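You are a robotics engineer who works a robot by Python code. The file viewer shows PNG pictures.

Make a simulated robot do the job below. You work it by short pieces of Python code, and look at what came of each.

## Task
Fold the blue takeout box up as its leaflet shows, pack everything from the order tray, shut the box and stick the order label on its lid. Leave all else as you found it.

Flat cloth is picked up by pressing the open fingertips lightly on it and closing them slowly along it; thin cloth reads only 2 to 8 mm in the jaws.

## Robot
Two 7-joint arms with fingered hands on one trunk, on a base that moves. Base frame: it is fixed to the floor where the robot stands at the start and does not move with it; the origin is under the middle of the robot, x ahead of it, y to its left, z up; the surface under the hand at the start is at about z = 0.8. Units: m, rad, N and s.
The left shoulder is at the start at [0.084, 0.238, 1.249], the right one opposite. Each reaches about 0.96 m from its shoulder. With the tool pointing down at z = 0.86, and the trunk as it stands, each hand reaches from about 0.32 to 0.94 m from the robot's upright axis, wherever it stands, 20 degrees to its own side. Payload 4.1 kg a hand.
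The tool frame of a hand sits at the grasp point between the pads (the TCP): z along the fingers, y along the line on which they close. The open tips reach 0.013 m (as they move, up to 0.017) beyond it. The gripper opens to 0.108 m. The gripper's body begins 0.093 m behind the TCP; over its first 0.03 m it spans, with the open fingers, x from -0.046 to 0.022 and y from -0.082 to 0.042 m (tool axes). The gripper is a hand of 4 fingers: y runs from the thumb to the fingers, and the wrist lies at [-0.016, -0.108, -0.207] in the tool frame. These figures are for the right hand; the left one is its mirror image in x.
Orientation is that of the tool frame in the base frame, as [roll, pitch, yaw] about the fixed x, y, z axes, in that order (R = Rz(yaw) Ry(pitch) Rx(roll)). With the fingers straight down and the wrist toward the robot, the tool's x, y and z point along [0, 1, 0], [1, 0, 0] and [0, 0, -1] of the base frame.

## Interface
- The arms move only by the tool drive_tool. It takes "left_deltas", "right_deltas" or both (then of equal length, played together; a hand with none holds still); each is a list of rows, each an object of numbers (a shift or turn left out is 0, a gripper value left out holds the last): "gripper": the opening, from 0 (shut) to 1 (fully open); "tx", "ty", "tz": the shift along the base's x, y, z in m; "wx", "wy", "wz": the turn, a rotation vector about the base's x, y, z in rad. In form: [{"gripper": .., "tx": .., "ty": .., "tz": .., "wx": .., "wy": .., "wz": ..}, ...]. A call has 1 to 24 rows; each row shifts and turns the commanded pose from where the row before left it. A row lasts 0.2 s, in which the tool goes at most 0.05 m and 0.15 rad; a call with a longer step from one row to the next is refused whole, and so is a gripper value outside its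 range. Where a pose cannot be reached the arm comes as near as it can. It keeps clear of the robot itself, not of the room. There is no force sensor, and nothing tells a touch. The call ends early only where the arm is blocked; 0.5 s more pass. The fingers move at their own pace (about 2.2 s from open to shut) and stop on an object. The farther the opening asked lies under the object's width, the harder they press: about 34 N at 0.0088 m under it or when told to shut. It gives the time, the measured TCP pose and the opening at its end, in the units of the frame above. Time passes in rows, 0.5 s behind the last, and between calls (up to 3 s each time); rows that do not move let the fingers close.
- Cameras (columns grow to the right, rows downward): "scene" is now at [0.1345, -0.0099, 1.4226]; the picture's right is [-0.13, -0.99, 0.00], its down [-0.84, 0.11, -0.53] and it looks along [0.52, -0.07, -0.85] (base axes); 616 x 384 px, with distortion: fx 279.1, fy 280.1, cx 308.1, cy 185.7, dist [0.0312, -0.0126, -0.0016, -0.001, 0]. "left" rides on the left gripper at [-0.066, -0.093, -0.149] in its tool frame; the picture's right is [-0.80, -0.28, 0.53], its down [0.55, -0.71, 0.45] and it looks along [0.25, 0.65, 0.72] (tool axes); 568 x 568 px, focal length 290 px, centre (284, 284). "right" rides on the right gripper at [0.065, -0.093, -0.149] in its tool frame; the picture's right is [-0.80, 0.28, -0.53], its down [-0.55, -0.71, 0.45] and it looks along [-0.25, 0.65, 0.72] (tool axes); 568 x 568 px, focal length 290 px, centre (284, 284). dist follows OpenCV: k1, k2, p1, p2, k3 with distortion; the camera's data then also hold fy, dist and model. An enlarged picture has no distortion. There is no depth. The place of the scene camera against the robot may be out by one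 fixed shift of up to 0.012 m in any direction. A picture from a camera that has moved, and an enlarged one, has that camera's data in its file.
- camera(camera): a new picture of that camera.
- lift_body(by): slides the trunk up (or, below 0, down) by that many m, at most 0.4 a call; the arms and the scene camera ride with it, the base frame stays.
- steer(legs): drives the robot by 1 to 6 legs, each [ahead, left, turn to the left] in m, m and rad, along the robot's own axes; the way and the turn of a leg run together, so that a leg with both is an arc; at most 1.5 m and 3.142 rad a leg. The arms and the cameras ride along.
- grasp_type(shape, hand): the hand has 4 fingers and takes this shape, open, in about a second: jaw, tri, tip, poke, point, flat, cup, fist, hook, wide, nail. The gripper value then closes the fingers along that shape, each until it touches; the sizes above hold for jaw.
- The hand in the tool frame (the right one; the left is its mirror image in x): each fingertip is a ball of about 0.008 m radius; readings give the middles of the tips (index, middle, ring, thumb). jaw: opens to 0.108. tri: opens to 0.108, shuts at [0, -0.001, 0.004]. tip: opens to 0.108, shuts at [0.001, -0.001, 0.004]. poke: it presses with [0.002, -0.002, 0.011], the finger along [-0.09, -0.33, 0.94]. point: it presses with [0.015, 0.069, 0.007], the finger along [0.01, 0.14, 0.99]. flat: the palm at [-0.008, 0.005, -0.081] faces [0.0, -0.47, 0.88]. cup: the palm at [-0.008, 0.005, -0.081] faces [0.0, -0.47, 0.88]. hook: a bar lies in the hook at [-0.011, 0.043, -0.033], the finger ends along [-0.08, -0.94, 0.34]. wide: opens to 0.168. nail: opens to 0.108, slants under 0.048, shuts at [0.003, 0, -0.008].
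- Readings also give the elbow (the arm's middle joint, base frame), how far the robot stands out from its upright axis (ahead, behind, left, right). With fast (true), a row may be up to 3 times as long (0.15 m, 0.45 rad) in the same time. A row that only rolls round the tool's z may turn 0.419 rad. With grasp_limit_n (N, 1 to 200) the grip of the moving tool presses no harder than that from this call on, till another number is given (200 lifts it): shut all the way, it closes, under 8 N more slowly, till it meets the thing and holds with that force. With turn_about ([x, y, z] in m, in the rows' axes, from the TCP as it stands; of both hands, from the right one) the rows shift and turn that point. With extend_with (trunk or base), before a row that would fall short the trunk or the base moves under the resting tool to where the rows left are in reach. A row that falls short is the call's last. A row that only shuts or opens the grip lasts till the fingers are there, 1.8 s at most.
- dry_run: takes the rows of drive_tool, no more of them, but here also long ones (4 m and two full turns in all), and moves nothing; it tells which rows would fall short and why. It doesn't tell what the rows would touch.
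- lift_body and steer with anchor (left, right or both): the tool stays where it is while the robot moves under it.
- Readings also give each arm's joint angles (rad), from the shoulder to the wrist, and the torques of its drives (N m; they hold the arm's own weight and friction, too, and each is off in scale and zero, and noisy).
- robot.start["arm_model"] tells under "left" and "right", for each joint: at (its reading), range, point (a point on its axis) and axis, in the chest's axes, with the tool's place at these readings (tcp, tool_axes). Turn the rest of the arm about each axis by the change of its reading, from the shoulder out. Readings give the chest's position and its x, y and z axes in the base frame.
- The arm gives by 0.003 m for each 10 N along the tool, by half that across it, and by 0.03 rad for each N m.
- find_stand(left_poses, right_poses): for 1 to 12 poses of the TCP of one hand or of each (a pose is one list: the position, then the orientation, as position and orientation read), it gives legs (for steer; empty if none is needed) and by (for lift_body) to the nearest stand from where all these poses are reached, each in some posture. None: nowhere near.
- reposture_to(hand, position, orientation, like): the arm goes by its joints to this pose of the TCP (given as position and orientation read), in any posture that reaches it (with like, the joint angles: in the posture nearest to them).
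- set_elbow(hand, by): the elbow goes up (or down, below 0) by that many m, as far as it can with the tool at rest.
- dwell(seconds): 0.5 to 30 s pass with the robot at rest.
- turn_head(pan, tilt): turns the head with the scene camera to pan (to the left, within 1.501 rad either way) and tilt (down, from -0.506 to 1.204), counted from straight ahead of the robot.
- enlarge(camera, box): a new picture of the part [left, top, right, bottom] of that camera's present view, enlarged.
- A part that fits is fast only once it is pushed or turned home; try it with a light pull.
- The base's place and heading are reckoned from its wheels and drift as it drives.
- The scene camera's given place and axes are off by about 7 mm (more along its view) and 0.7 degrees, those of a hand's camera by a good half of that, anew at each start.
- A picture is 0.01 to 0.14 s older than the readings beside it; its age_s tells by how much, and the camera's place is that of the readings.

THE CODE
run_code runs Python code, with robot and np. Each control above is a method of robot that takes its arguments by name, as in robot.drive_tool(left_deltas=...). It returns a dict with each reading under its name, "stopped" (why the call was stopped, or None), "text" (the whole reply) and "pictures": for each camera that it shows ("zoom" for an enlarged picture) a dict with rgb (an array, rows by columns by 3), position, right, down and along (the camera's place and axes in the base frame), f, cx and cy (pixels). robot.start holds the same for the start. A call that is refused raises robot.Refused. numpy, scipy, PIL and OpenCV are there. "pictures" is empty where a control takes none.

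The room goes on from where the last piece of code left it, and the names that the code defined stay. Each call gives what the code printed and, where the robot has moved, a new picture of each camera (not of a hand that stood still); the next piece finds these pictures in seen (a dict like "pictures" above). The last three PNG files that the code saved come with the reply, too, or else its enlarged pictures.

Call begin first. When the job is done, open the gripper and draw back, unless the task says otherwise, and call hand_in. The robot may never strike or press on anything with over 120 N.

Request:
begin()

```text
The code runs in /workdir/runs/start0.
clock: 0.0
left_position: [0.6257, 0.2519, 0.9834]
left_orientation: [-3.14, 0.0, 1.571]
left_finger_gap: 0.1076
left_shape: jaw
left_fingertips: [[-0.0085, 0.0612, 0.004], [0.0094, 0.0614, 0.0041], [0.0275, 0.0617, -0.0004], [0.0066, -0.0611, 0.0023]]
left_joint angles: [0.668, 0.949, -0.693, 2.161, 0.639, -1.51, 1.059]
left_joint torques: [17.55, 8.92, 8.09, 3.62, -1.54, 0.2, 0.32]
left_elbow: [0.2981, 0.5116, 1.0907]
right_position: [0.528, -0.1909, 1.0015]
right_orientation: [-3.139, -0.001, 1.572]
right_finger_gap: 0.1077
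right_shape: jaw
right_fingertips: [[0.009, 0.0603, 0.0039], [-0.0099, 0.0621, 0.0043], [-0.0275, 0.0618, 0.0001], [-0.0075, -0.0613, 0.002]]
right_joint angles: [0.857, 1.051, -0.684, 2.222, -2.288, 1.593, -2.014]
right_joint torques: [16.88, 10.67, 5.83, 1.89, 0.13, -0.77, 0.12]
right_elbow: [0.3214, -0.5226, 1.1585]
trunk travel left (down, up): [-0.751, 0.189]
robot x, y, heading: [0.0023, 0.0012, 0.002]
stands out: [0.707, 0.289, 0.592, 0.602]
chest position: [0.0047, -0.0004, 1.2433]
chest axes: [[1.0, 0.0, -0.0038], [0.0, 1.0, 0.0], [0.0038, 0.0, 1.0]]
head pan, tilt: [-0.126, 1.012]
at 0 s; pictures: scene, right, left
```

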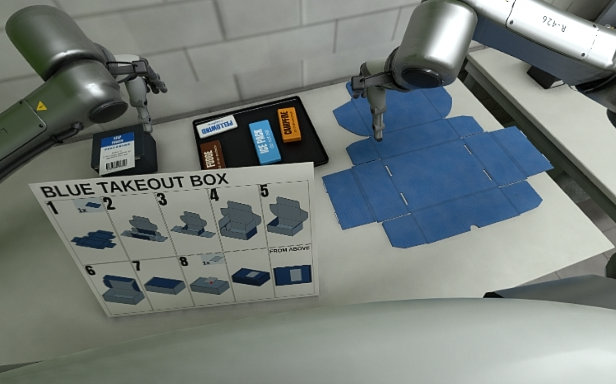

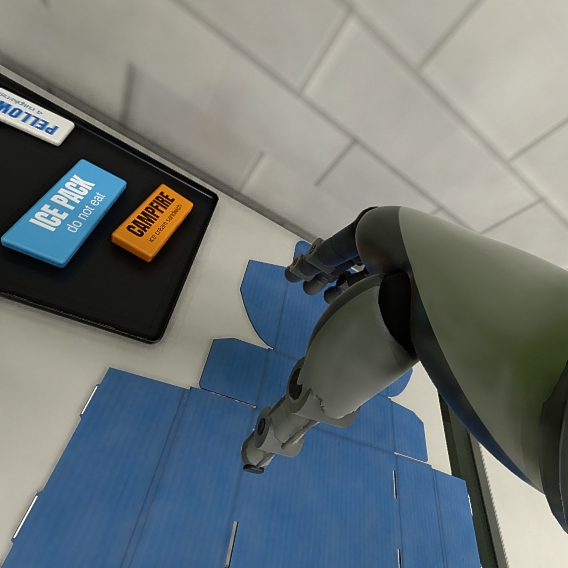

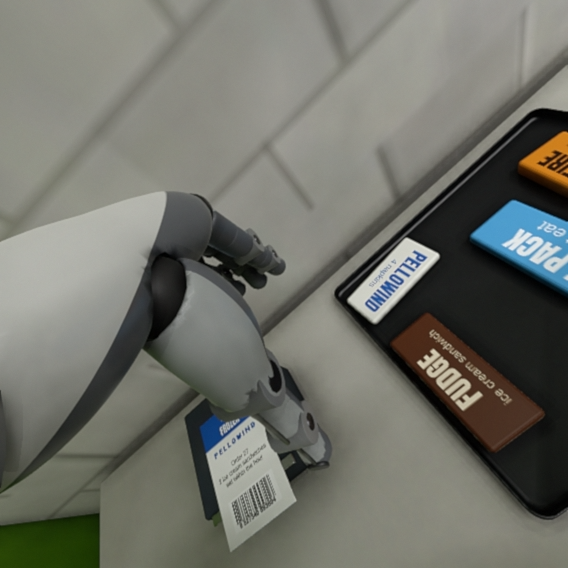

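```python
from PIL import Image
import os, time
print(os.getcwd())
print(robot.start.keys())
print(robot.start['arm_model'])
r=robot.enlarge(camera='scene', box=[20,155,330,325])
print(r['text'])
z=r['pictures']['zoom']; print({k:v for k,v in z.items() if k!='rgb'}, z['rgb'].shape)
```

```text
/workdir/runs/start0
dict_keys(['stopped', 'text', 'clock', 'left_position', 'left_orientation', 'left_finger_gap', 'left_shape', 'left_fingertips', 'left_joint angles', 'left_joint torques', 'left_elbow', 'right_position', 'right_orientation', 'right_finger_gap', 'right_shape', 'right_fingertips', 'right_joint angles', 'right_joint torques', 'right_elbow', 'trunk travel left (down, up)', 'robot x, y, heading', 'stands out', 'chest position', 'chest axes', 'head pan, tilt', 'pictures', 'arm_model'])
{'left': {'at': [0.66846, 0.94946, -0.69307, 2.16002, 0.63914, -1.50901, 1.06029], 'range': [[-1.15192, 2.96706], [-0.40143, 2.56563], [-2.56563, 2.56563], [0.03491, 2.51327], [-2.86234, 2.86234], [-2.00713, 2.00713], [-3.00197, 3.00197]], 'point': [[0.0652, 0.1656, 0.0006], [0.0787, 0.2378, 0.0051], [0.1356, 0.3254, -0.0427], [0.2949, 0.5128, -0.1538], [0.3676, 0.4314, -0.1383], [0.5084, 0.2679, -0.0484], [0.5418, 0.2679, -0.0921]], 'axis': [[0.0011, -0.9553, -0.2956], [0.7825, -0.1832, 0.5951], [-0.4952, -0.7624, 0.4165], [-0.2096, -0.3604, -0.909], [-0.4258, 0.8705, -0.247], [-0.6932, -0.4893, -0.5292], [-0.6067, -0.0004, 0.795]], 'slides': [False, False, False, False, False, False, False], 'tcp': [0.6179, 0.2518, -0.2546], 'tool_axes': [[-0.0008, 1.0, -0.0001], [1.0, 0.0008, 0.0061], [0.0061, -0.0001, -1.0]]}, 'right': {'at': [0.85765, 1.05156, -0.68434, 2.22163, -2.28882, 1.59261, -2.01463], 'range': [[-1.15192, 2.96706], [-0.40143, 2.56563], [-2.56563, 2.56563], [0.03491, 2.51327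], [-2.86234, 2.86234], [-2.00713, 2.00713], [-3.00197, 3.00197]], 'point': [[0.0652, -0.1657, 0.0005], [0.0817, -0.2371, 0.0078], [0.1453, -0.3282, -0.0212], [0.3199, -0.5242, -0.084], [0.3842, -0.4385, -0.058], [0.4109, -0.2078, -0.0314], [0.4443, -0.2078, -0.0751]], 'axis': [[-0.0011, -0.9554, 0.2955], [-0.6514, -0.2235, -0.725], [0.5536, -0.7935, -0.2528], [0.0098, -0.2973, 0.9547], [0.3271, 0.9032, 0.2779], [-0.7181, 0.4288, -0.5482], [0.607, 0.0005, -0.7947]], 'slides': [False, False, False, False, False, False, False], 'tcp': [0.5204, -0.1915, -0.2376], 'tool_axes': [[-0.0008, 1.0, 0.0], [1.0, 0.0008, 0.0065], [0.0065, 0.0, -1.0]]}}
2.03 times; it has an f, cx and cy of its own
{'position': array([ 0.1345, -0.0099,  1.4226]), 'right': array([-1.255e-01, -9.921e-01,  5.000e-04]), 'down': array([-0.8429,  0.1064, -0.5274]), 'along': array([ 0.5232, -0.0667, -0.8496]), 'f': 565.5, 'cx': 571.5, 'cy': 83.4, 'age_s': 0.107} (385, 616, 3)
at 0 s; pictures: 002_zoom.png
```

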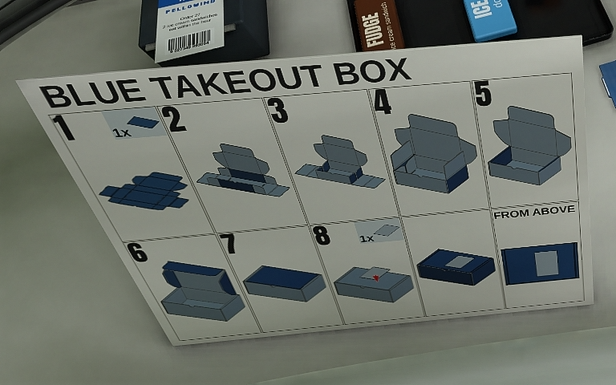

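```python
def save(img,name):
    Image.fromarray(np.asarray(img).astype(np.uint8)).save(name)
def zoom(cam,box):
    return robot.enlarge(camera=cam,box=[int(b) for b in box])['pictures']['zoom']
boxes=[[50,190,130,255],[105,190,185,255],[160,188,230,248],[205,185,270,248],[255,183,320,245],[85,255,160,318],[135,255,200,310],[178,250,240,305],[222,248,278,300],[262,240,320,295]]
ims=[zoom('scene',b)['rgb'] for b in boxes]
print([i.shape for i in ims])
save(np.vstack([np.hstack(ims[0:2]),np.hstack(ims[2:4])]),'a.png')
save(np.vstack([np.hstack(ims[4:6]),np.hstack(ims[6:8])]),'b.png')
save(np.hstack(ims[8:10]),'c.png')
```

```text
[(385, 616, 3), (385, 616, 3), (385, 616, 3), (385, 616, 3), (385, 616, 3), (385, 616, 3), (385, 616, 3), (385, 616, 3), (385, 616, 3), (385, 616, 3)]
at 0 s; pictures: a.png, b.png, c.png
```

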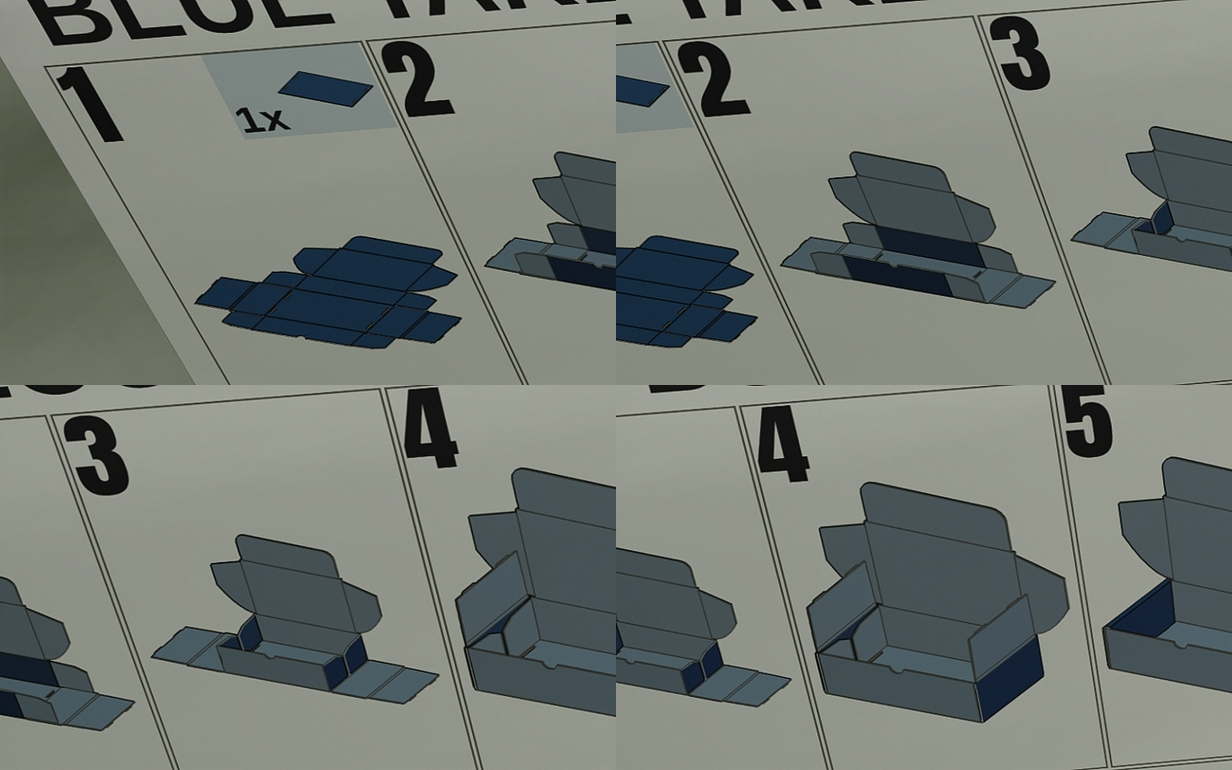

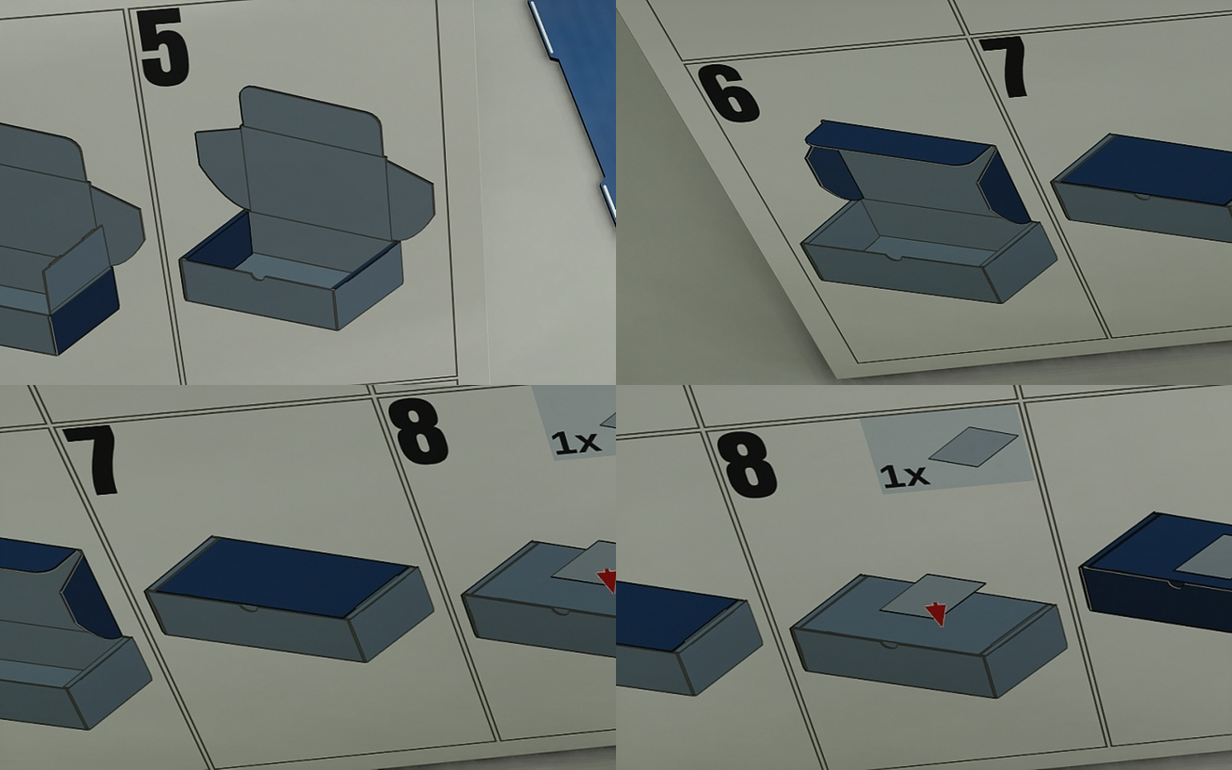

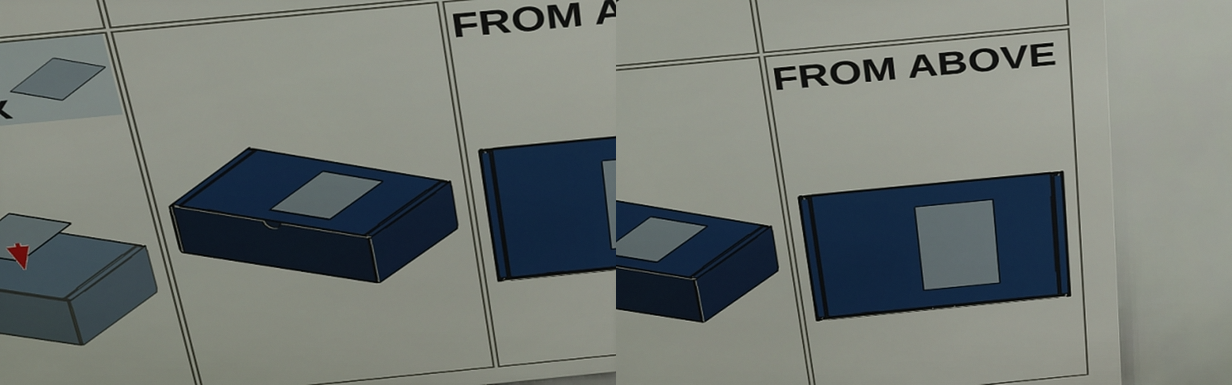

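```python
a=zoom('scene',[310,70,570,260]); save(a['rgb'],'a.png')
b=zoom('scene',[180,85,340,185]); 
c=zoom('scene',[80,115,170,185]); 
save(np.hstack([b['rgb'],c['rgb']]),'b.png')
ims=[zoom('scene',b)['rgb'] for b in [[315,135,435,210],[435,105,560,185],[315,185,435,260],[435,170,560,250]]]
save(np.vstack([np.hstack(ims[0:2]),np.hstack(ims[2:4])]),'c.png')
print({k:v for k,v in robot.start['pictures']['scene'].items() if k!='rgb'})
print({k:v for k,v in robot.start['pictures']['right'].items() if k!='rgb'})
```

```text
{'position': array([ 0.1345, -0.0099,  1.4226]), 'right': array([-1.255e-01, -9.921e-01,  5.000e-04]), 'down': array([-0.8429,  0.1064, -0.5274]), 'along': array([ 0.5232, -0.0667, -0.8496]), 'f': 279.1, 'cx': 308.1, 'cy': 185.7, 'fy': 280.1, 'dist': array([ 0.0312, -0.0126, -0.0016, -0.001 ,  0.    ]), 'model': 'radial', 'age_s': 0.107}
{'position': array([ 0.4348, -0.1259,  1.1515]), 'right': array([ 0.2837, -0.7985,  0.5309]), 'down': array([-0.7049, -0.549 , -0.4492]), 'along': array([ 0.6502, -0.2468, -0.7186]), 'f': 290.3, 'cx': 284.0, 'cy': 284.0, 'age_s': 0.098}
at 0 s; pictures: a.png, b.png, c.png
```

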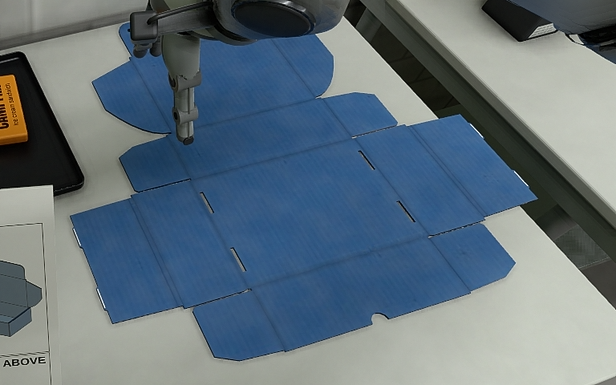

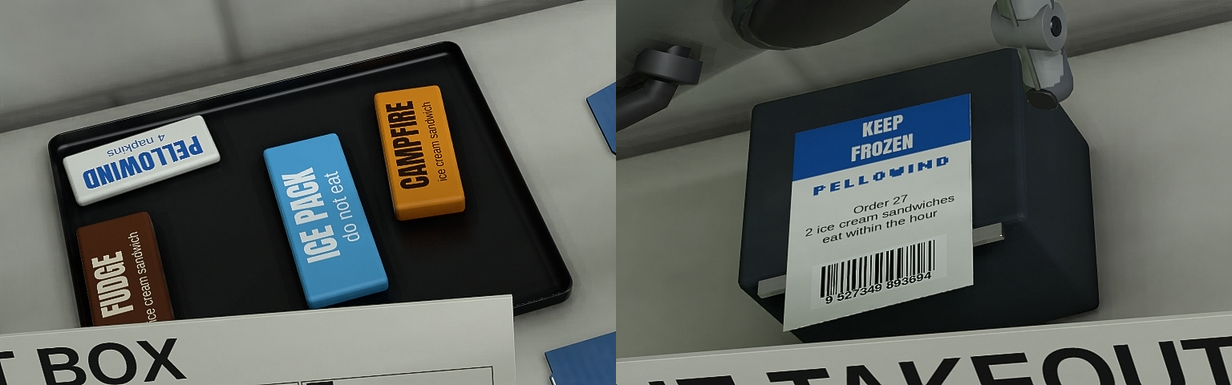

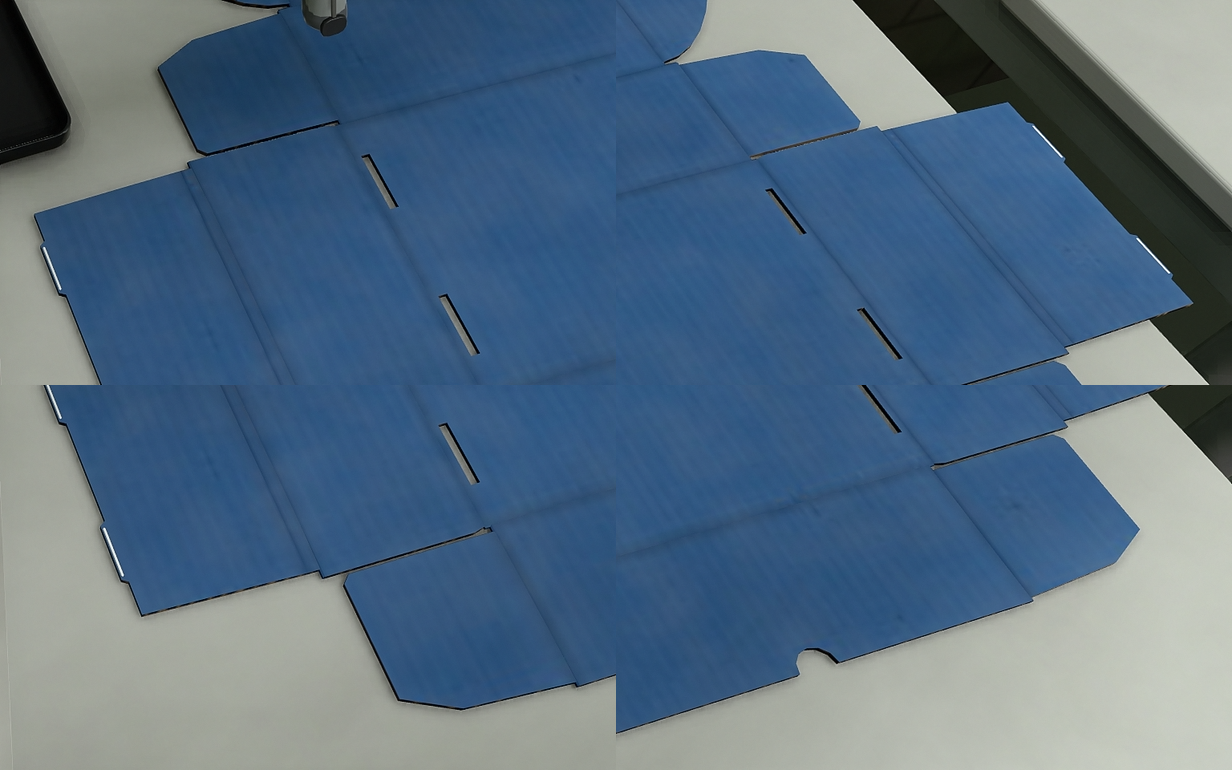

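```python
import cv2
from scipy.spatial.transform import Rotation as Rot
from PIL import ImageDraw
np.set_printoptions(precision=4,suppress=True,linewidth=160)
def camR(p):
    R=np.array([p['right'],p['down'],p['along']],float)
    U,_,Vt=np.linalg.svd(R); return U@Vt
def camK(p):
    return np.array([[p['f'],0,p['cx']],[0,p.get('fy',p['f']),p['cy']],[0,0,1.]])
def camD(p): return np.array(p['dist'],float) if p.get('dist') is not None else np.zeros(5)
def ray(p,uv):
    uv=np.array(uv,float).reshape(-1,1,2)
    n=cv2.undistortPoints(uv,camK(p),camD(p)).reshape(-1,2)
    d=np.c_[n,np.ones(len(n))]@camR(p)
    return d/np.linalg.norm(d,axis=1,keepdims=True)
def onz(p,uv,z):
    d=ray(p,uv); o=np.array(p['position'])
    t=(z-o[2])/d[:,2]
    return (o+d*t[:,None]).squeeze()
def proj(p,P):
    P=np.array(P,float).reshape(-1,3)
    c=(P-np.array(p['position']))@camR(p).T
    x=c[:,0]/c[:,2]; y=c[:,1]/c[:,2]
    k1,k2,p1,p2,k3=camD(p); r2=x*x+y*y
    f=1+k1*r2+k2*r2*r2+k3*r2**3
    xd=x*f+2*p1*x*y+p2*(r2+2*x*x); yd=y*f+p1*(r2+2*y*y)+2*p2*x*y
    K=camK(p)
    out=np.c_[K[0,0]*xd+K[0,2],K[1,1]*yd+K[1,2]]
    out[(c[:,2]<=0.005)|((r2>3.0)&(k1!=0))]=-1e4
    return out
def tri(obs):
    A=np.zeros((3,3));b=np.zeros(3);L=[]
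    for p,uv in obs:
        d=ray(p,uv)[0];o=np.array(p['position']);M=np.eye(3)-np.outer(d,d);A+=M;b+=M@o;L.append((M,o))
    X=np.linalg.solve(A,b)
    return X,[float(np.linalg.norm(M@(X-o))) for M,o in L]
def ortho(ps,xr,yr,z,res=0.001,grid=0.05):
    if isinstance(ps,dict): ps=[ps]
    xs=np.arange(xr[1],xr[0],-res); ys=np.arange(yr[1],yr[0],-res)
    X,Y=np.meshgrid(xs,ys,indexing='ij')
    P=np.c_[X.ravel(),Y.ravel(),np.full(X.size,z)]
    out=np.zeros(X.shape+(3,),np.uint8)
    for p in ps:
        uv=proj(p,P).astype(np.float32)
        u=uv[:,0].reshape(X.shape); v=uv[:,1].reshape(X.shape)
        h,w=p['rgb'].shape[:2]
        m=(u>=0)&(u<w-1)&(v>=0)&(v<h-1)
        im=cv2.remap(np.ascontiguousarray(p['rgb']),u,v,cv2.INTER_CUBIC)
        out[m]=im[m]
    I=Image.fromarray(out); D=ImageDraw.Draw(I,'RGBA')
    if grid:
        for x in np.arange(np.ceil(xr[0]/grid)*grid,xr[1],grid):
            r=(xr[1]-x)/res; D.line([(0,r),(I.width,r)],fill=(255,255,0,70)); D.text((2,r),'%.2f'%x,fill=(255,0,0,255))
        for y in np.arange(np.ceil(yr[0]/grid)*grid,yr[1],grid):
            c=(yr[1]-y)/res; D.line([(c,0),(c,I.height)],fill=(255,255,0,70)); D.text((c+2,2),'%.2f'%y,fill=(255,0,0,255))
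    return np.array(I)
def tiles(cam,box,nx,ny):
    l,t,r,b=box; w=(r-l)/nx; h=(b-t)/ny
    return [zoom(cam,[max(l+i*w-3,0),max(t+j*h-3,0),min(l+(i+1)*w+3,616 if cam=='scene' else 568),min(t+(j+1)*h+3,384 if cam=='scene' else 568)]) for i in range(nx) for j in range(ny)]
S0=robot.start['pictures']
T=tiles('scene',[0,0,616,384],4,4)
save(ortho(T,(0.15,0.9),(-0.7,0.6),0.8),'a.png')
print(tri([(S0['right'],(108,368)),(S0['scene'],(323,176))]))
print(tri([(S0['right'],(248,260)),(S0['scene'],(332,111))]))
```

```text
(array([ 0.509 , -0.1003,  0.8471]), [0.005871569282047411, 0.005871569282047355])
(array([ 0.7108, -0.1595,  0.8567]), [0.01079006432669565, 0.01079006432669551])
at 0 s; pictures: a.png
```

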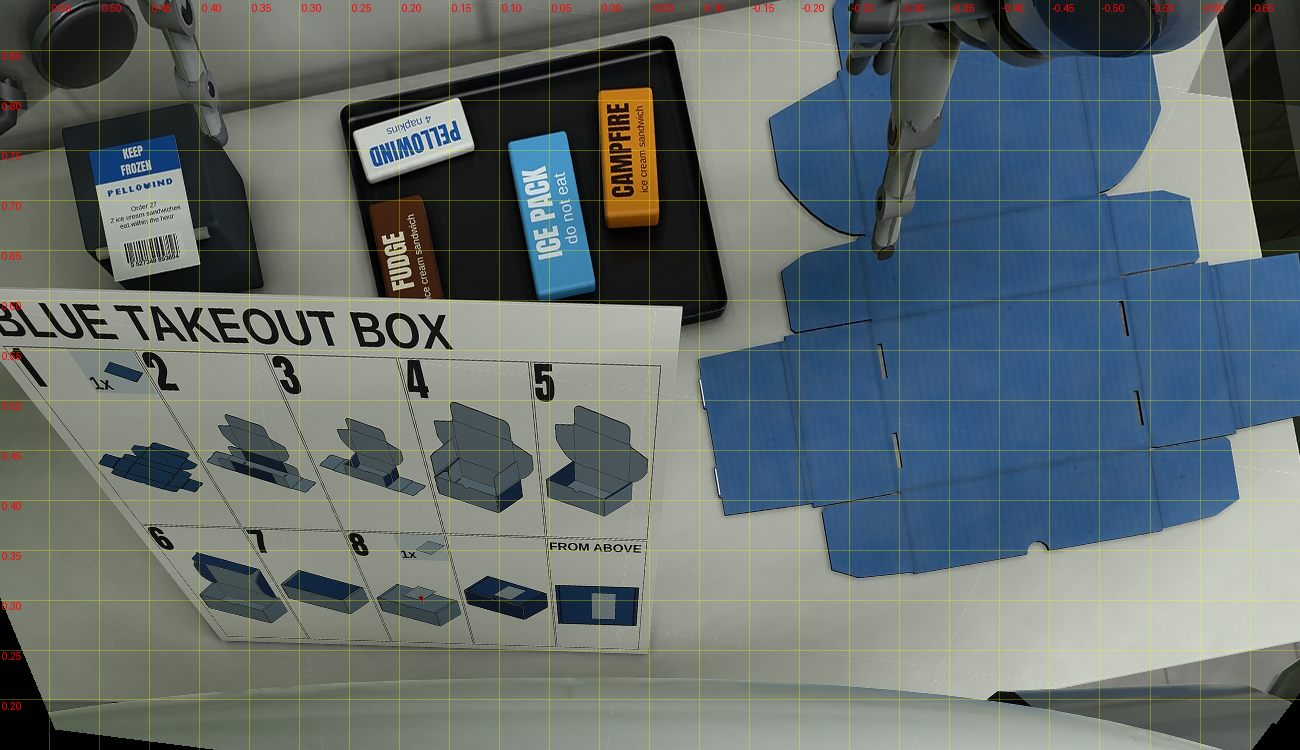

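```python
ims=[];LOOK=[]
for pan,tilt in [(-1.3,0.9),(-0.7,0.8),(0.6,0.8),(1.3,0.9),(-0.6,0.2),(0.5,0.2)]:
    r=robot.turn_head(pan=pan,tilt=tilt); p=r['pictures']['scene']; LOOK.append(p); ims.append(p['rgb'])
save(np.vstack([np.hstack(ims[0:2]),np.hstack(ims[2:4]),np.hstack(ims[4:6])]),'a.png')
r=robot.turn_head(pan=-0.6,tilt=0.95)
print(r['text'])
```

```text
Traceback (most recent call last):
  File "code5", line 4, in <module>
    r=robot.turn_head(pan=pan,tilt=tilt); p=r['pictures']['scene']; LOOK.append(p); ims.append(p['rgb'])
                                            ~~~~~~~~~~~~~^^^^^^^^^
KeyError: 'scene'
at 2 s; pictures: scene
```

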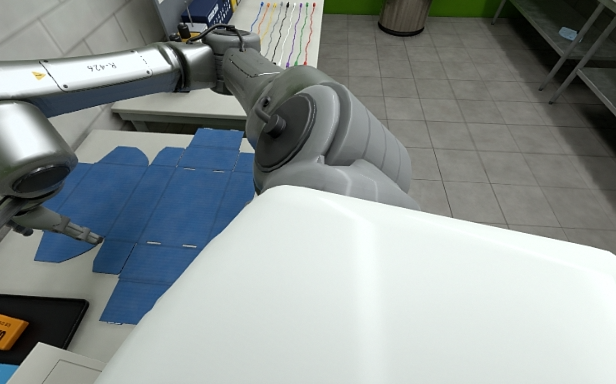

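```python
def cam(c): return robot.camera(camera=c)['pictures'][c]
ims=[];LOOK=[]
for pan,tilt in [(-0.7,0.7),(-0.6,0.2),(0.5,0.2),(0.6,0.8),(1.3,0.7),(0,0.7)]:
    r=robot.turn_head(pan=pan,tilt=tilt); p=cam('scene'); LOOK.append(p); ims.append(p['rgb'])
save(np.vstack([np.hstack(ims[0:2]),np.hstack(ims[2:4]),np.hstack(ims[4:6])]),'a.png')
r=robot.turn_head(pan=-0.6,tilt=0.95)
print(r['text'])
```

```text
clock: 12.4
left_position: [0.6259, 0.2521, 0.9834]
left_orientation: [-3.14, 0.0, 1.571]
left_finger_gap: 0.1076
left_shape: jaw
left_fingertips: [[-0.0085, 0.0612, 0.004], [0.0094, 0.0614, 0.0041], [0.0275, 0.0617, -0.0004], [0.0066, -0.0611, 0.0023]]
left_joint angles: [0.668, 0.949, -0.693, 2.159, 0.641, -1.51, 1.059]
left_joint torques: [17.45, 8.95, 8.02, 3.58, -1.52, 0.21, 0.28]
left_elbow: [0.2981, 0.5116, 1.0907]
right_position: [0.5281, -0.1908, 1.0016]
right_orientation: [-3.139, -0.001, 1.572]
right_finger_gap: 0.1077
right_shape: jaw
right_fingertips: [[0.009, 0.0603, 0.0039], [-0.0099, 0.0621, 0.0043], [-0.0275, 0.0618, 0.0001], [-0.0075, -0.0613, 0.002]]
right_joint angles: [0.859, 1.051, -0.684, 2.22, -2.288, 1.593, -2.016]
right_joint torques: [16.97, 10.63, 6.34, 1.15, 0.08, -0.78, 0.16]
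right_elbow: [0.3254, -0.5258, 1.1594]
trunk travel left (down, up): [-0.751, 0.189]
robot x, y, heading: [0.0023, 0.0012, 0.002]
stands out: [0.707, 0.289, 0.592, 0.602]
chest position: [0.0046, -0.0005, 1.2433]
chest axes: [[1.0, 0.0, -0.0038], [0.0, 1.0, 0.0], [0.0038, 0.0, 1.0]]
head pan, tilt: [-0.6, 0.951]
at 12 s; pictures: scene, a.png
```

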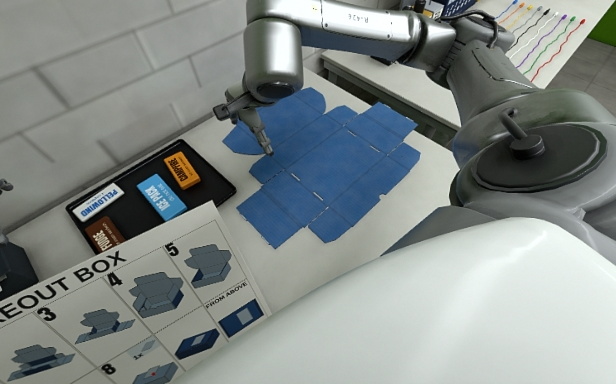

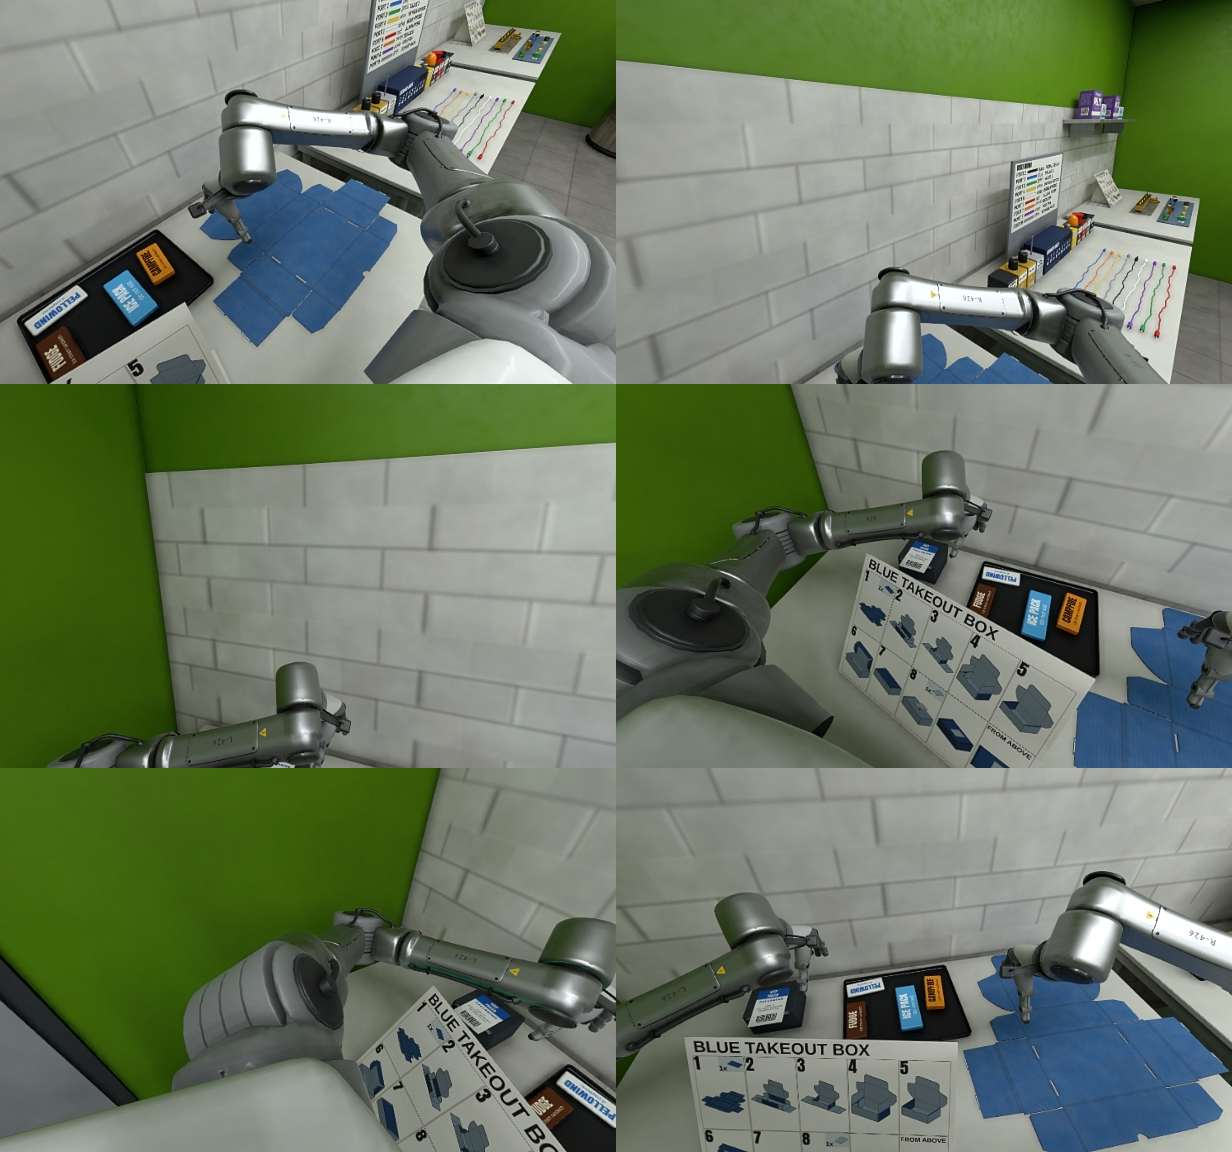

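```python
ST={'r':r}
def upd(r):
    if 'left_position' in r: ST['r']=r
    return r
def pose(h):
    r=ST['r']; return np.array(r[h+'_position'],float), Rot.from_euler('xyz',r[h+'_orientation']).as_matrix()
def rv(R): return Rot.from_matrix(R).as_rotvec()
def RV(v): return Rot.from_rotvec(np.array(v,float)).as_matrix()
def Rz(d): return RV([0,0,np.radians(d)])
def Ry(d): return RV([0,np.radians(d),0])
def Rx(d): return RV([np.radians(d),0,0])
RD=np.array([[0,1,0],[1,0,0],[0,0,-1.]]).T
def row(dp,dw,g=None):
    d=dict(tx=float(dp[0]),ty=float(dp[1]),tz=float(dp[2]),wx=float(dw[0]),wy=float(dw[1]),wz=float(dw[2]))
    if g is not None: d['gripper']=float(g)
    return d
r=upd(robot.drive_tool(left_deltas=[{'tz':0.04}]*5,right_deltas=[{'tz':0.03}]*5))
print(r['text'])
print(list(r['pictures'].keys()))
```

```text
clock: 13.8
left_position: [0.6254, 0.253, 1.1851]
left_orientation: [-3.14, 0.0, 1.573]
left_finger_gap: 0.1076
left_shape: jaw
left_fingertips: [[-0.0085, 0.0612, 0.004], [0.0109, 0.0626, 0.0046], [0.0275, 0.0617, -0.0004], [0.0066, -0.0611, 0.0023]]
left_joint angles: [1.042, 1.061, -0.553, 2.166, 1.07, -1.752, 1.077]
left_joint torques: [18.8, 7.7, 7.85, 0.62, -1.54, 0.26, 0.28]
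left_elbow: [0.3493, 0.516, 1.2185]
right_position: [0.5291, -0.189, 1.152]
right_orientation: [-3.139, -0.001, 1.572]
right_finger_gap: 0.1077
right_shape: jaw
right_fingertips: [[0.009, 0.0603, 0.0039], [-0.0099, 0.0621, 0.0043], [-0.0275, 0.0618, 0.0001], [-0.0075, -0.0613, 0.002]]
right_joint angles: [1.154, 1.11, -0.59, 2.152, -1.976, 1.752, -2.037]
right_joint torques: [17.64, 9.36, 6.66, -1.61, -0.05, -0.86, 0.08]
right_elbow: [0.3529, -0.5157, 1.258]
left joints allow a turn about the tool's z of: [3.84, -2.618]
right joints allow a turn about the tool's z of: [5.585, -0.698]
trunk travel left (down, up): [-0.751, 0.189]
robot x, y, heading: [0.0022, 0.0012, 0.002]
stands out: [0.708, 0.289, 0.593, 0.593]
chest position: [0.0044, 0.0006, 1.2474]
chest axes: [[1.0, 0.0, -0.0034], [0.0, 1.0, -0.0001], [0.0034, 0.0001, 1.0]]
head pan, tilt: [-0.6, 0.951]
[]
at 14 s; pictures: scene, right, left
```

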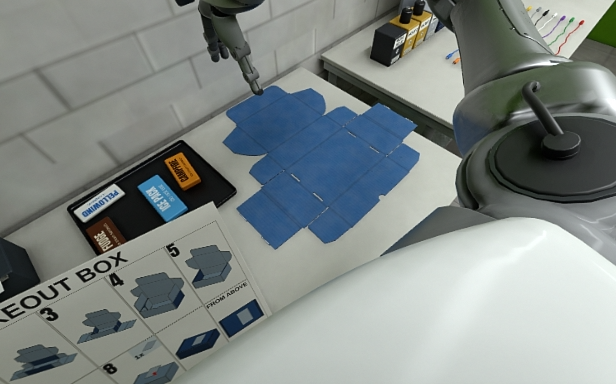

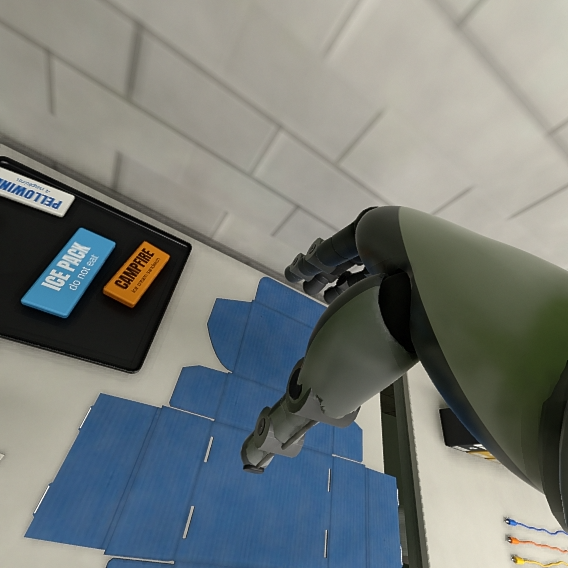

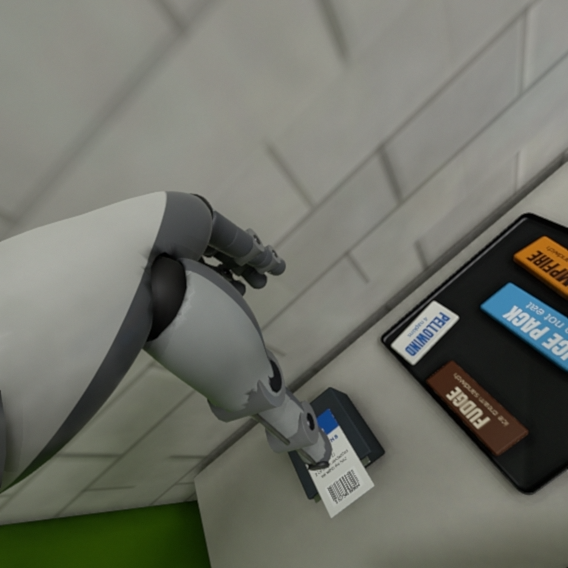

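```python
upd(robot.turn_head(pan=-0.126,tilt=1.0))
T0=tiles('scene',[0,0,616,384],4,4)
REF_R=cam('right'); REF_L=cam('left')
r=upd(robot.steer(legs=[[-0.3,0,0]])); print(r['stopped'], r['robot x, y, heading'])
upd(robot.turn_head(pan=-0.126,tilt=0.8))
T1=tiles('scene',[0,0,616,384],4,4); P1=cam('scene')
r=upd(robot.steer(legs=[[-0.35,0,0]])); print(r['stopped'], r['robot x, y, heading'])
upd(robot.turn_head(pan=-0.2,tilt=0.75))
save(P1['rgb'],'a.png')
```

```text
None [-0.309, -0.0028, 0.003]
None [-0.6685, -0.0022, 0.005]
at 23 s; pictures: scene, right, left, a.png
```

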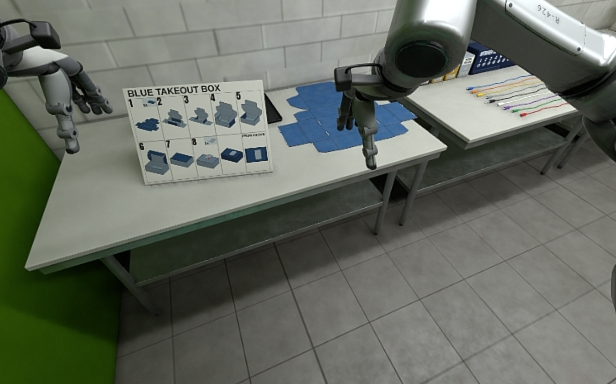

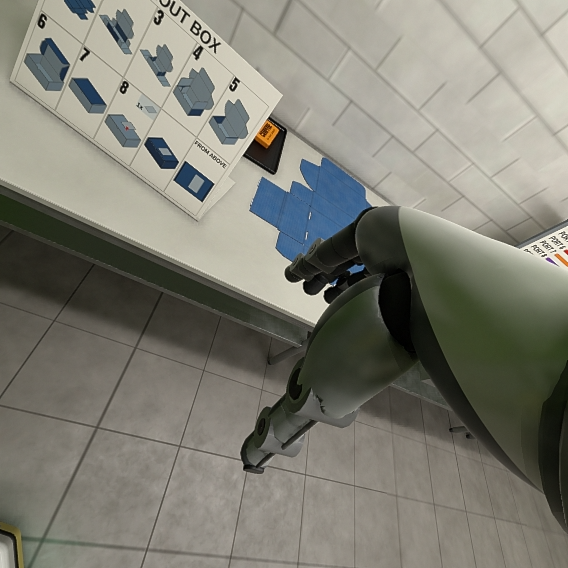

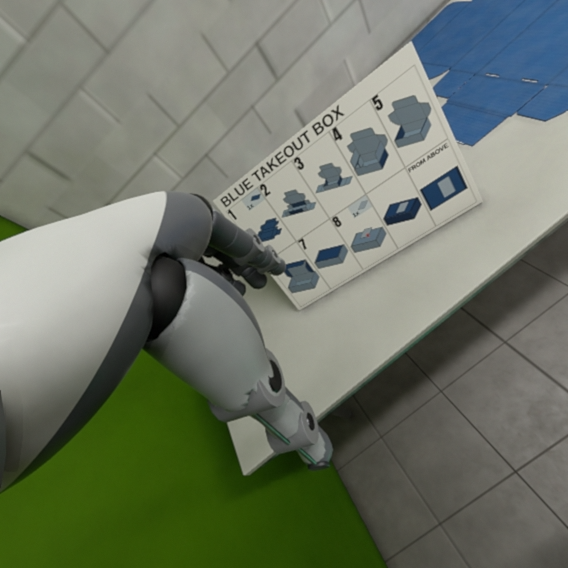

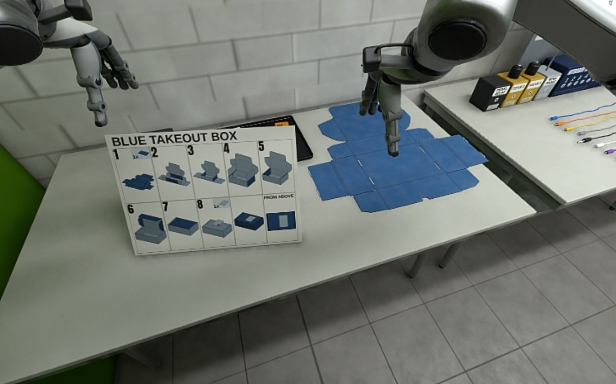

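```python
P2=seen['scene']
print('legs',onz(P2,[(376,233),(158,313),(402,224)],0))
print('leaflet TR',tri([(S0['scene'],(314,161)),(P1,(294,125)),(P2,(262,80))]))
print('leaflet BR',tri([(S0['scene'],(320,295)),(P1,(302,241)),(P2,(274,172))]))
print('leaflet TL',tri([(S0['scene'],(28,184)),(P1,(104,135)),(P2,(122,89))]))
print('leaflet BL',tri([(S0['scene'],(108,318)),(P1,(135,256)),(P2,(145,185))]))
print('blank corner',tri([(S0['scene'],(323,176)),(P1,(308,167)),(P2,(278,127))]))
print('blank corner',tri([(S0['scene'],(342,229)),(P1,(324,201)),(P2,(290,148))]))
print('table corner',tri([(P1,(537,211)),(P2,(447,146))]))
print(onz(P2,[(26,268),(447,146),(470,141)],0.8))
save(zoom('scene',[330,120,500,250])['rgb'],'a.png')
save(zoom('scene',[230,60,330,190])['rgb'],'b.png')
```

```text
legs [[ 0.4807 -0.6622  0.    ]
 [ 0.2211  0.6076  0.    ]
 [ 0.5177 -0.8575  0.    ]]
leaflet TR (array([ 0.3908, -0.0493,  1.0763]), [0.002387142106010211, 0.00044355677327298667, 0.002054575301070905])
leaflet BR (array([ 0.2457, -0.0483,  0.8108]), [0.0013785769918586539, 0.002563585092109503, 0.0015832179061181914])
leaflet TL (array([0.4075, 0.3722, 1.0699]), [0.0031114984207750163, 0.0015868649386814732, 0.0030796829630780564])
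leaflet BL (array([0.2576, 0.3745, 0.8099]), [0.002459918854808687, 0.001189999405533901, 0.0029230651614884917])
blank corner (array([ 0.5355, -0.0988,  0.8111]), [0.0017784118678891773, 0.0008971527498754576, 0.002621632636888966])
blank corner (array([ 0.3861, -0.1264,  0.8027]), [0.002844647203811774, 0.0036737327047011333, 0.000831150676760859])
table corner (array([ 0.2635, -0.7244,  0.8149]), [0.0002125665648484057, 0.00021256656484847878])
[[-0.0009  0.6082  0.8   ]
 [ 0.2816 -0.7406  0.8   ]
 [ 0.2948 -0.8496  0.8   ]]
at 23 s; pictures: a.png, b.png
```

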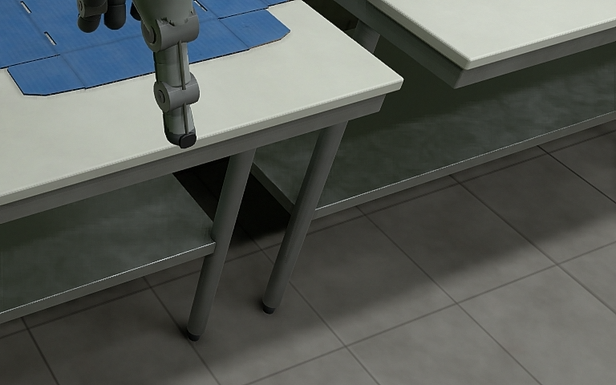

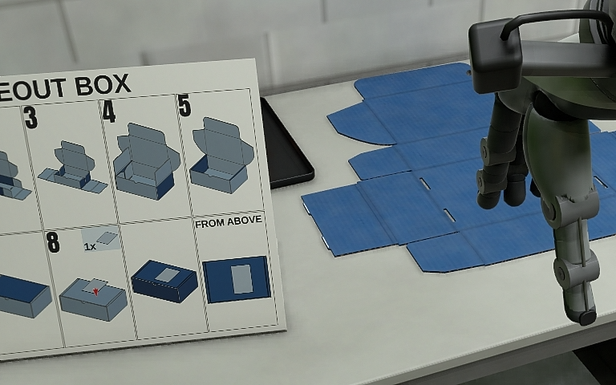

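```python
def drive_to(x,y,h):
    X,Y,H=ST['r']['robot x, y, heading']
    d=Rz(-np.degrees(H))@np.array([x-X,y-Y,0])
    return d[0],d[1],h-H
r=upd(robot.steer(legs=[[0,0,0.18]]))
a,l,t=drive_to(-0.076-0.45*0.983,-0.522-0.45*0.182,0.185)
r=upd(robot.steer(legs=[[a,l,0]])); print(r['stopped'], r['robot x, y, heading'])
a,l,t=drive_to(-0.076,-0.522,0.185)
r=upd(robot.steer(legs=[[a,l,0]])); print(r['stopped'], r['robot x, y, heading'])
r=upd(robot.turn_head(pan=0,tilt=0.85)); print(r['text'])
```

```text
None [-0.5208, -0.6053, 0.182]
None [-0.0797, -0.5218, 0.185]
clock: 32.6
left_position: [0.4928, -0.1577, 1.1852]
left_orientation: [-3.139, 0.0, 1.758]
left_finger_gap: 0.1076
left_shape: jaw
left_fingertips: [[-0.0085, 0.0612, 0.004], [0.0109, 0.0626, 0.0046], [0.0275, 0.0617, -0.0004], [0.0066, -0.0611, 0.0023]]
left_joint angles: [1.042, 1.063, -0.55, 2.168, 1.072, -1.752, 1.077]
left_joint torques: [19.18, 8.32, 8.15, 0.57, -1.47, 0.24, 0.29]
left_elbow: [0.1736, 0.0473, 1.2183]
right_position: [0.478, -0.6125, 1.1519]
right_orientation: [-3.141, 0.0, 1.757]
right_finger_gap: 0.1077
right_shape: jaw
right_fingertips: [[0.009, 0.0603, 0.0039], [-0.0099, 0.0621, 0.0043], [-0.0275, 0.0618, 0.0001], [-0.0075, -0.0613, 0.002]]
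right_joint angles: [1.152, 1.11, -0.59, 2.154, -1.976, 1.752, -2.037]
right_joint torques: [17.64, 9.6, 6.07, -0.77, 0.05, -0.8, 0.15]
right_elbow: [0.3662, -0.9654, 1.2527]
trunk travel left (down, up): [-0.755, 0.185]
robot x, y, heading: [-0.0799, -0.5218, 0.185]
stands out: [0.708, 0.289, 0.593, 0.593]
chest position: [-0.0712, -0.5214, 1.2473]
chest axes: [[0.9829, 0.1842, -0.004], [-0.1842, 0.9829, -0.0001], [0.0039, 0.0008, 1.0]]
head pan, tilt: [0.0, 0.85]
at 33 s; pictures: scene, right, left
```

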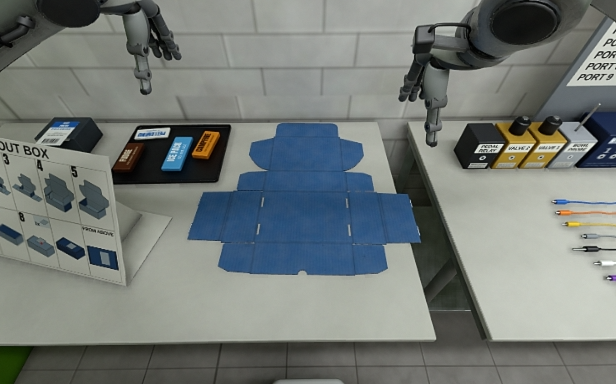

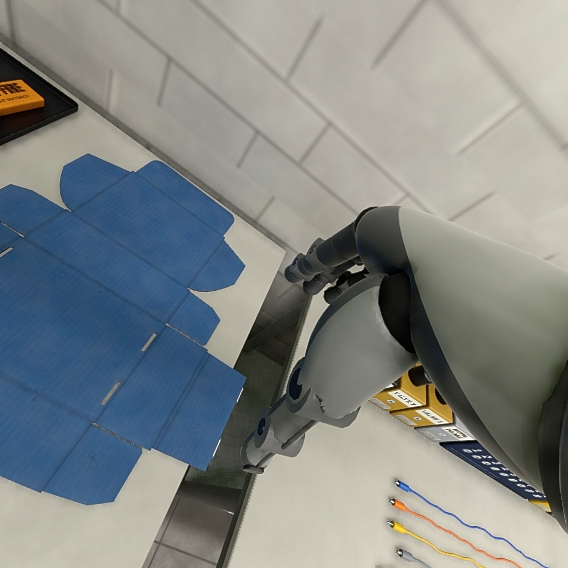

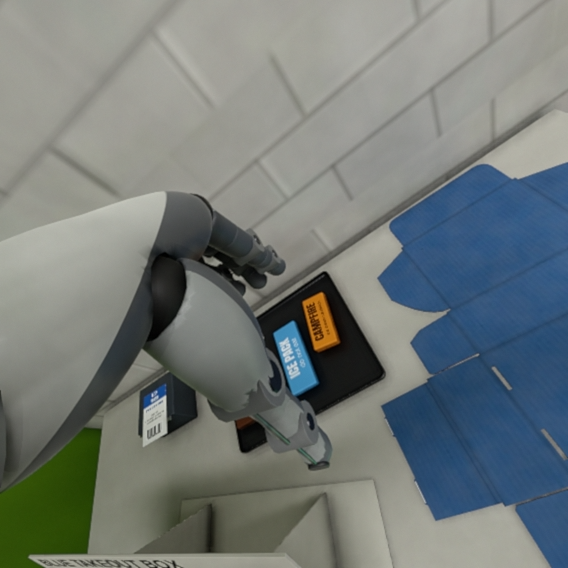

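```python
WO=np.array([-0.0799,-0.5218,0.]); WR=RV([0,0,0.185])
def b2w(p): return (np.array(p,float)-WO)@WR
def w2b(p): return np.array(p,float)@WR.T+WO
CAL={c:np.zeros(6) for c in ('scene','left','right')}
def wpic(p,c):
    q=dict(p); q['cam']=c
    q['R0']=camR(p)@WR; q['p0']=b2w(p['position'])
    return recal(q)
def recal(q,cal=None):
    k=(cal or CAL)[q['cam']]; q=dict(q)
    R=RV(k[3:6])@q['R0']; q['position']=q['p0']+k[:3]@q['R0']
    q['right'],q['down'],q['along']=R
    return q
def cam(c): return wpic(robot.camera(camera=c)['pictures'][c],c)
def zoom(c,box): return wpic(robot.enlarge(camera=c,box=[int(b) for b in box])['pictures']['zoom'],c)
def pose(h):
    r=ST['r']; return b2w(r[h+'_position']), WR.T@Rot.from_euler('xyz',r[h+'_orientation']).as_matrix()
def tips(h):
    p,R=pose(h); return np.array(ST['r'][h+'_fingertips'])@R.T+p
CMD={h:pose(h) for h in ('left','right')}
def sync(h=None):
    for k in ([h] if h else ['left','right']): CMD[k]=pose(k)
def interp(a,b,n):
    w=rv(b[1]@a[1].T)
    return [(a[0]+(np.array(b[0])-a[0])*i/n, RV(w*i/n)@a[1]) for i in range(1,n+1)]
def nsteps(a,b,v,w): return max(1,int(np.ceil(max(np.linalg.norm(np.array(b[0])-a[0])/v,np.linalg.norm(rv(b[1]@a[1].T))/w)-1e-9)))
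def torows(start,path,g=None):
    rows=[];a=start
    for i,b in enumerate(path):
        gg=g[i] if isinstance(g,(list,np.ndarray)) else g
        rows.append(row(WR@(np.array(b[0])-a[0]),WR@rv(b[1]@a[1].T),gg)); a=b
    return rows
def status(hs=('left','right')):
    r=ST['r']
    for h in hs:
        p,R=pose(h)
        print(h,'p',p,'err',np.round((p-CMD[h][0])*1000,1),'rot',np.round(np.degrees(rv(R@CMD[h][1].T)),1),'gap',r[h+'_finger_gap'],'elb',np.round(b2w(r[h+'_elbow']),2),'q',r[h+'_joint angles'])
def play(L=None,R=None,gl=None,gr=None,**kw):
    n=len(L) if L is not None else len(R)
    for s in range(0,n,24):
        a={}
        for h,P,g in (('left',L,gl),('right',R,gr)):
            if P is not None:
                a[h+'_deltas']=torows(CMD[h],P[s:s+24],g[s:s+24] if isinstance(g,(list,np.ndarray)) else g)
        r=upd(robot.drive_tool(**a,**kw))
        for h,P in (('left',L),('right',R)):
            if P is not None: CMD[h]=(np.array(P[s:s+24][-1][0],float),P[s:s+24][-1][1])
        if r['stopped']:
            print('STOPPED',r['stopped']); status()
            for h,P in (('left',L),('right',R)):
                if P is not None: sync(h)
            raise RuntimeError('stopped')
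    return r
def full(h,t):
    if t is None: return None
    if isinstance(t,tuple) and len(t)==2: return (CMD[h][0] if t[0] is None else np.array(t[0],float), t[1])
    return (np.array(t,float),CMD[h][1])
def go(L=None,R=None,gl=None,gr=None,v=0.03,w=0.12,**kw):
    L=full('left',L);R=full('right',R)
    n=max(nsteps(CMD[h],t,v,w) for h,t in (('left',L),('right',R)) if t is not None)
    return play(interp(CMD['left'],L,n) if L else None,interp(CMD['right'],R,n) if R else None,gl,gr,**kw)
def dry(h,targets):
    rows=[];a=CMD[h]
    r=robot.dry_run(**{h+'_deltas':torows(a,[full(h,t) for t in targets])})
    return r['text']
TB=tiles('scene',[170,110,440,290],3,3)
save(ortho(TB,(0.38,1.08),(-0.36,0.36),0.805,res=0.0007),'a.png')
status()
print(dry('right',[([0.5,-0.1,1.08],Rz(80)@RD)]))
```

```text
left p [0.6299 0.2525 1.1852] err [0. 0. 0.] rot [0. 0. 0.] gap 0.1076 elb [0.35 0.51 1.22] q [1.042, 1.063, -0.55, 2.168, 1.072, -1.752, 1.077]
right p [ 0.5317 -0.1918  1.1519] err [0. 0. 0.] rot [0. 0. 0.] gap 0.1077 elb [ 0.36 -0.52  1.25] q [1.152, 1.11, -0.59, 2.154, -1.976, 1.752, -2.037]
right hand would fall short: row 1 (row 1: joint 7 at its end (1 is at the shoulder); short by 0.036 m and 0.419 rad; another posture of the arm reaches the last pose; with extend_with the robot looks for a place from which the rows are in reach)
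right fingertips at the last pose, as now bent (base frame): [[0.42, -0.467, 1.077], [0.439, -0.466, 1.077], [0.457, -0.466, 1.081], [0.437, -0.589, 1.079]]
at 33 s; pictures: scene, a.png
```

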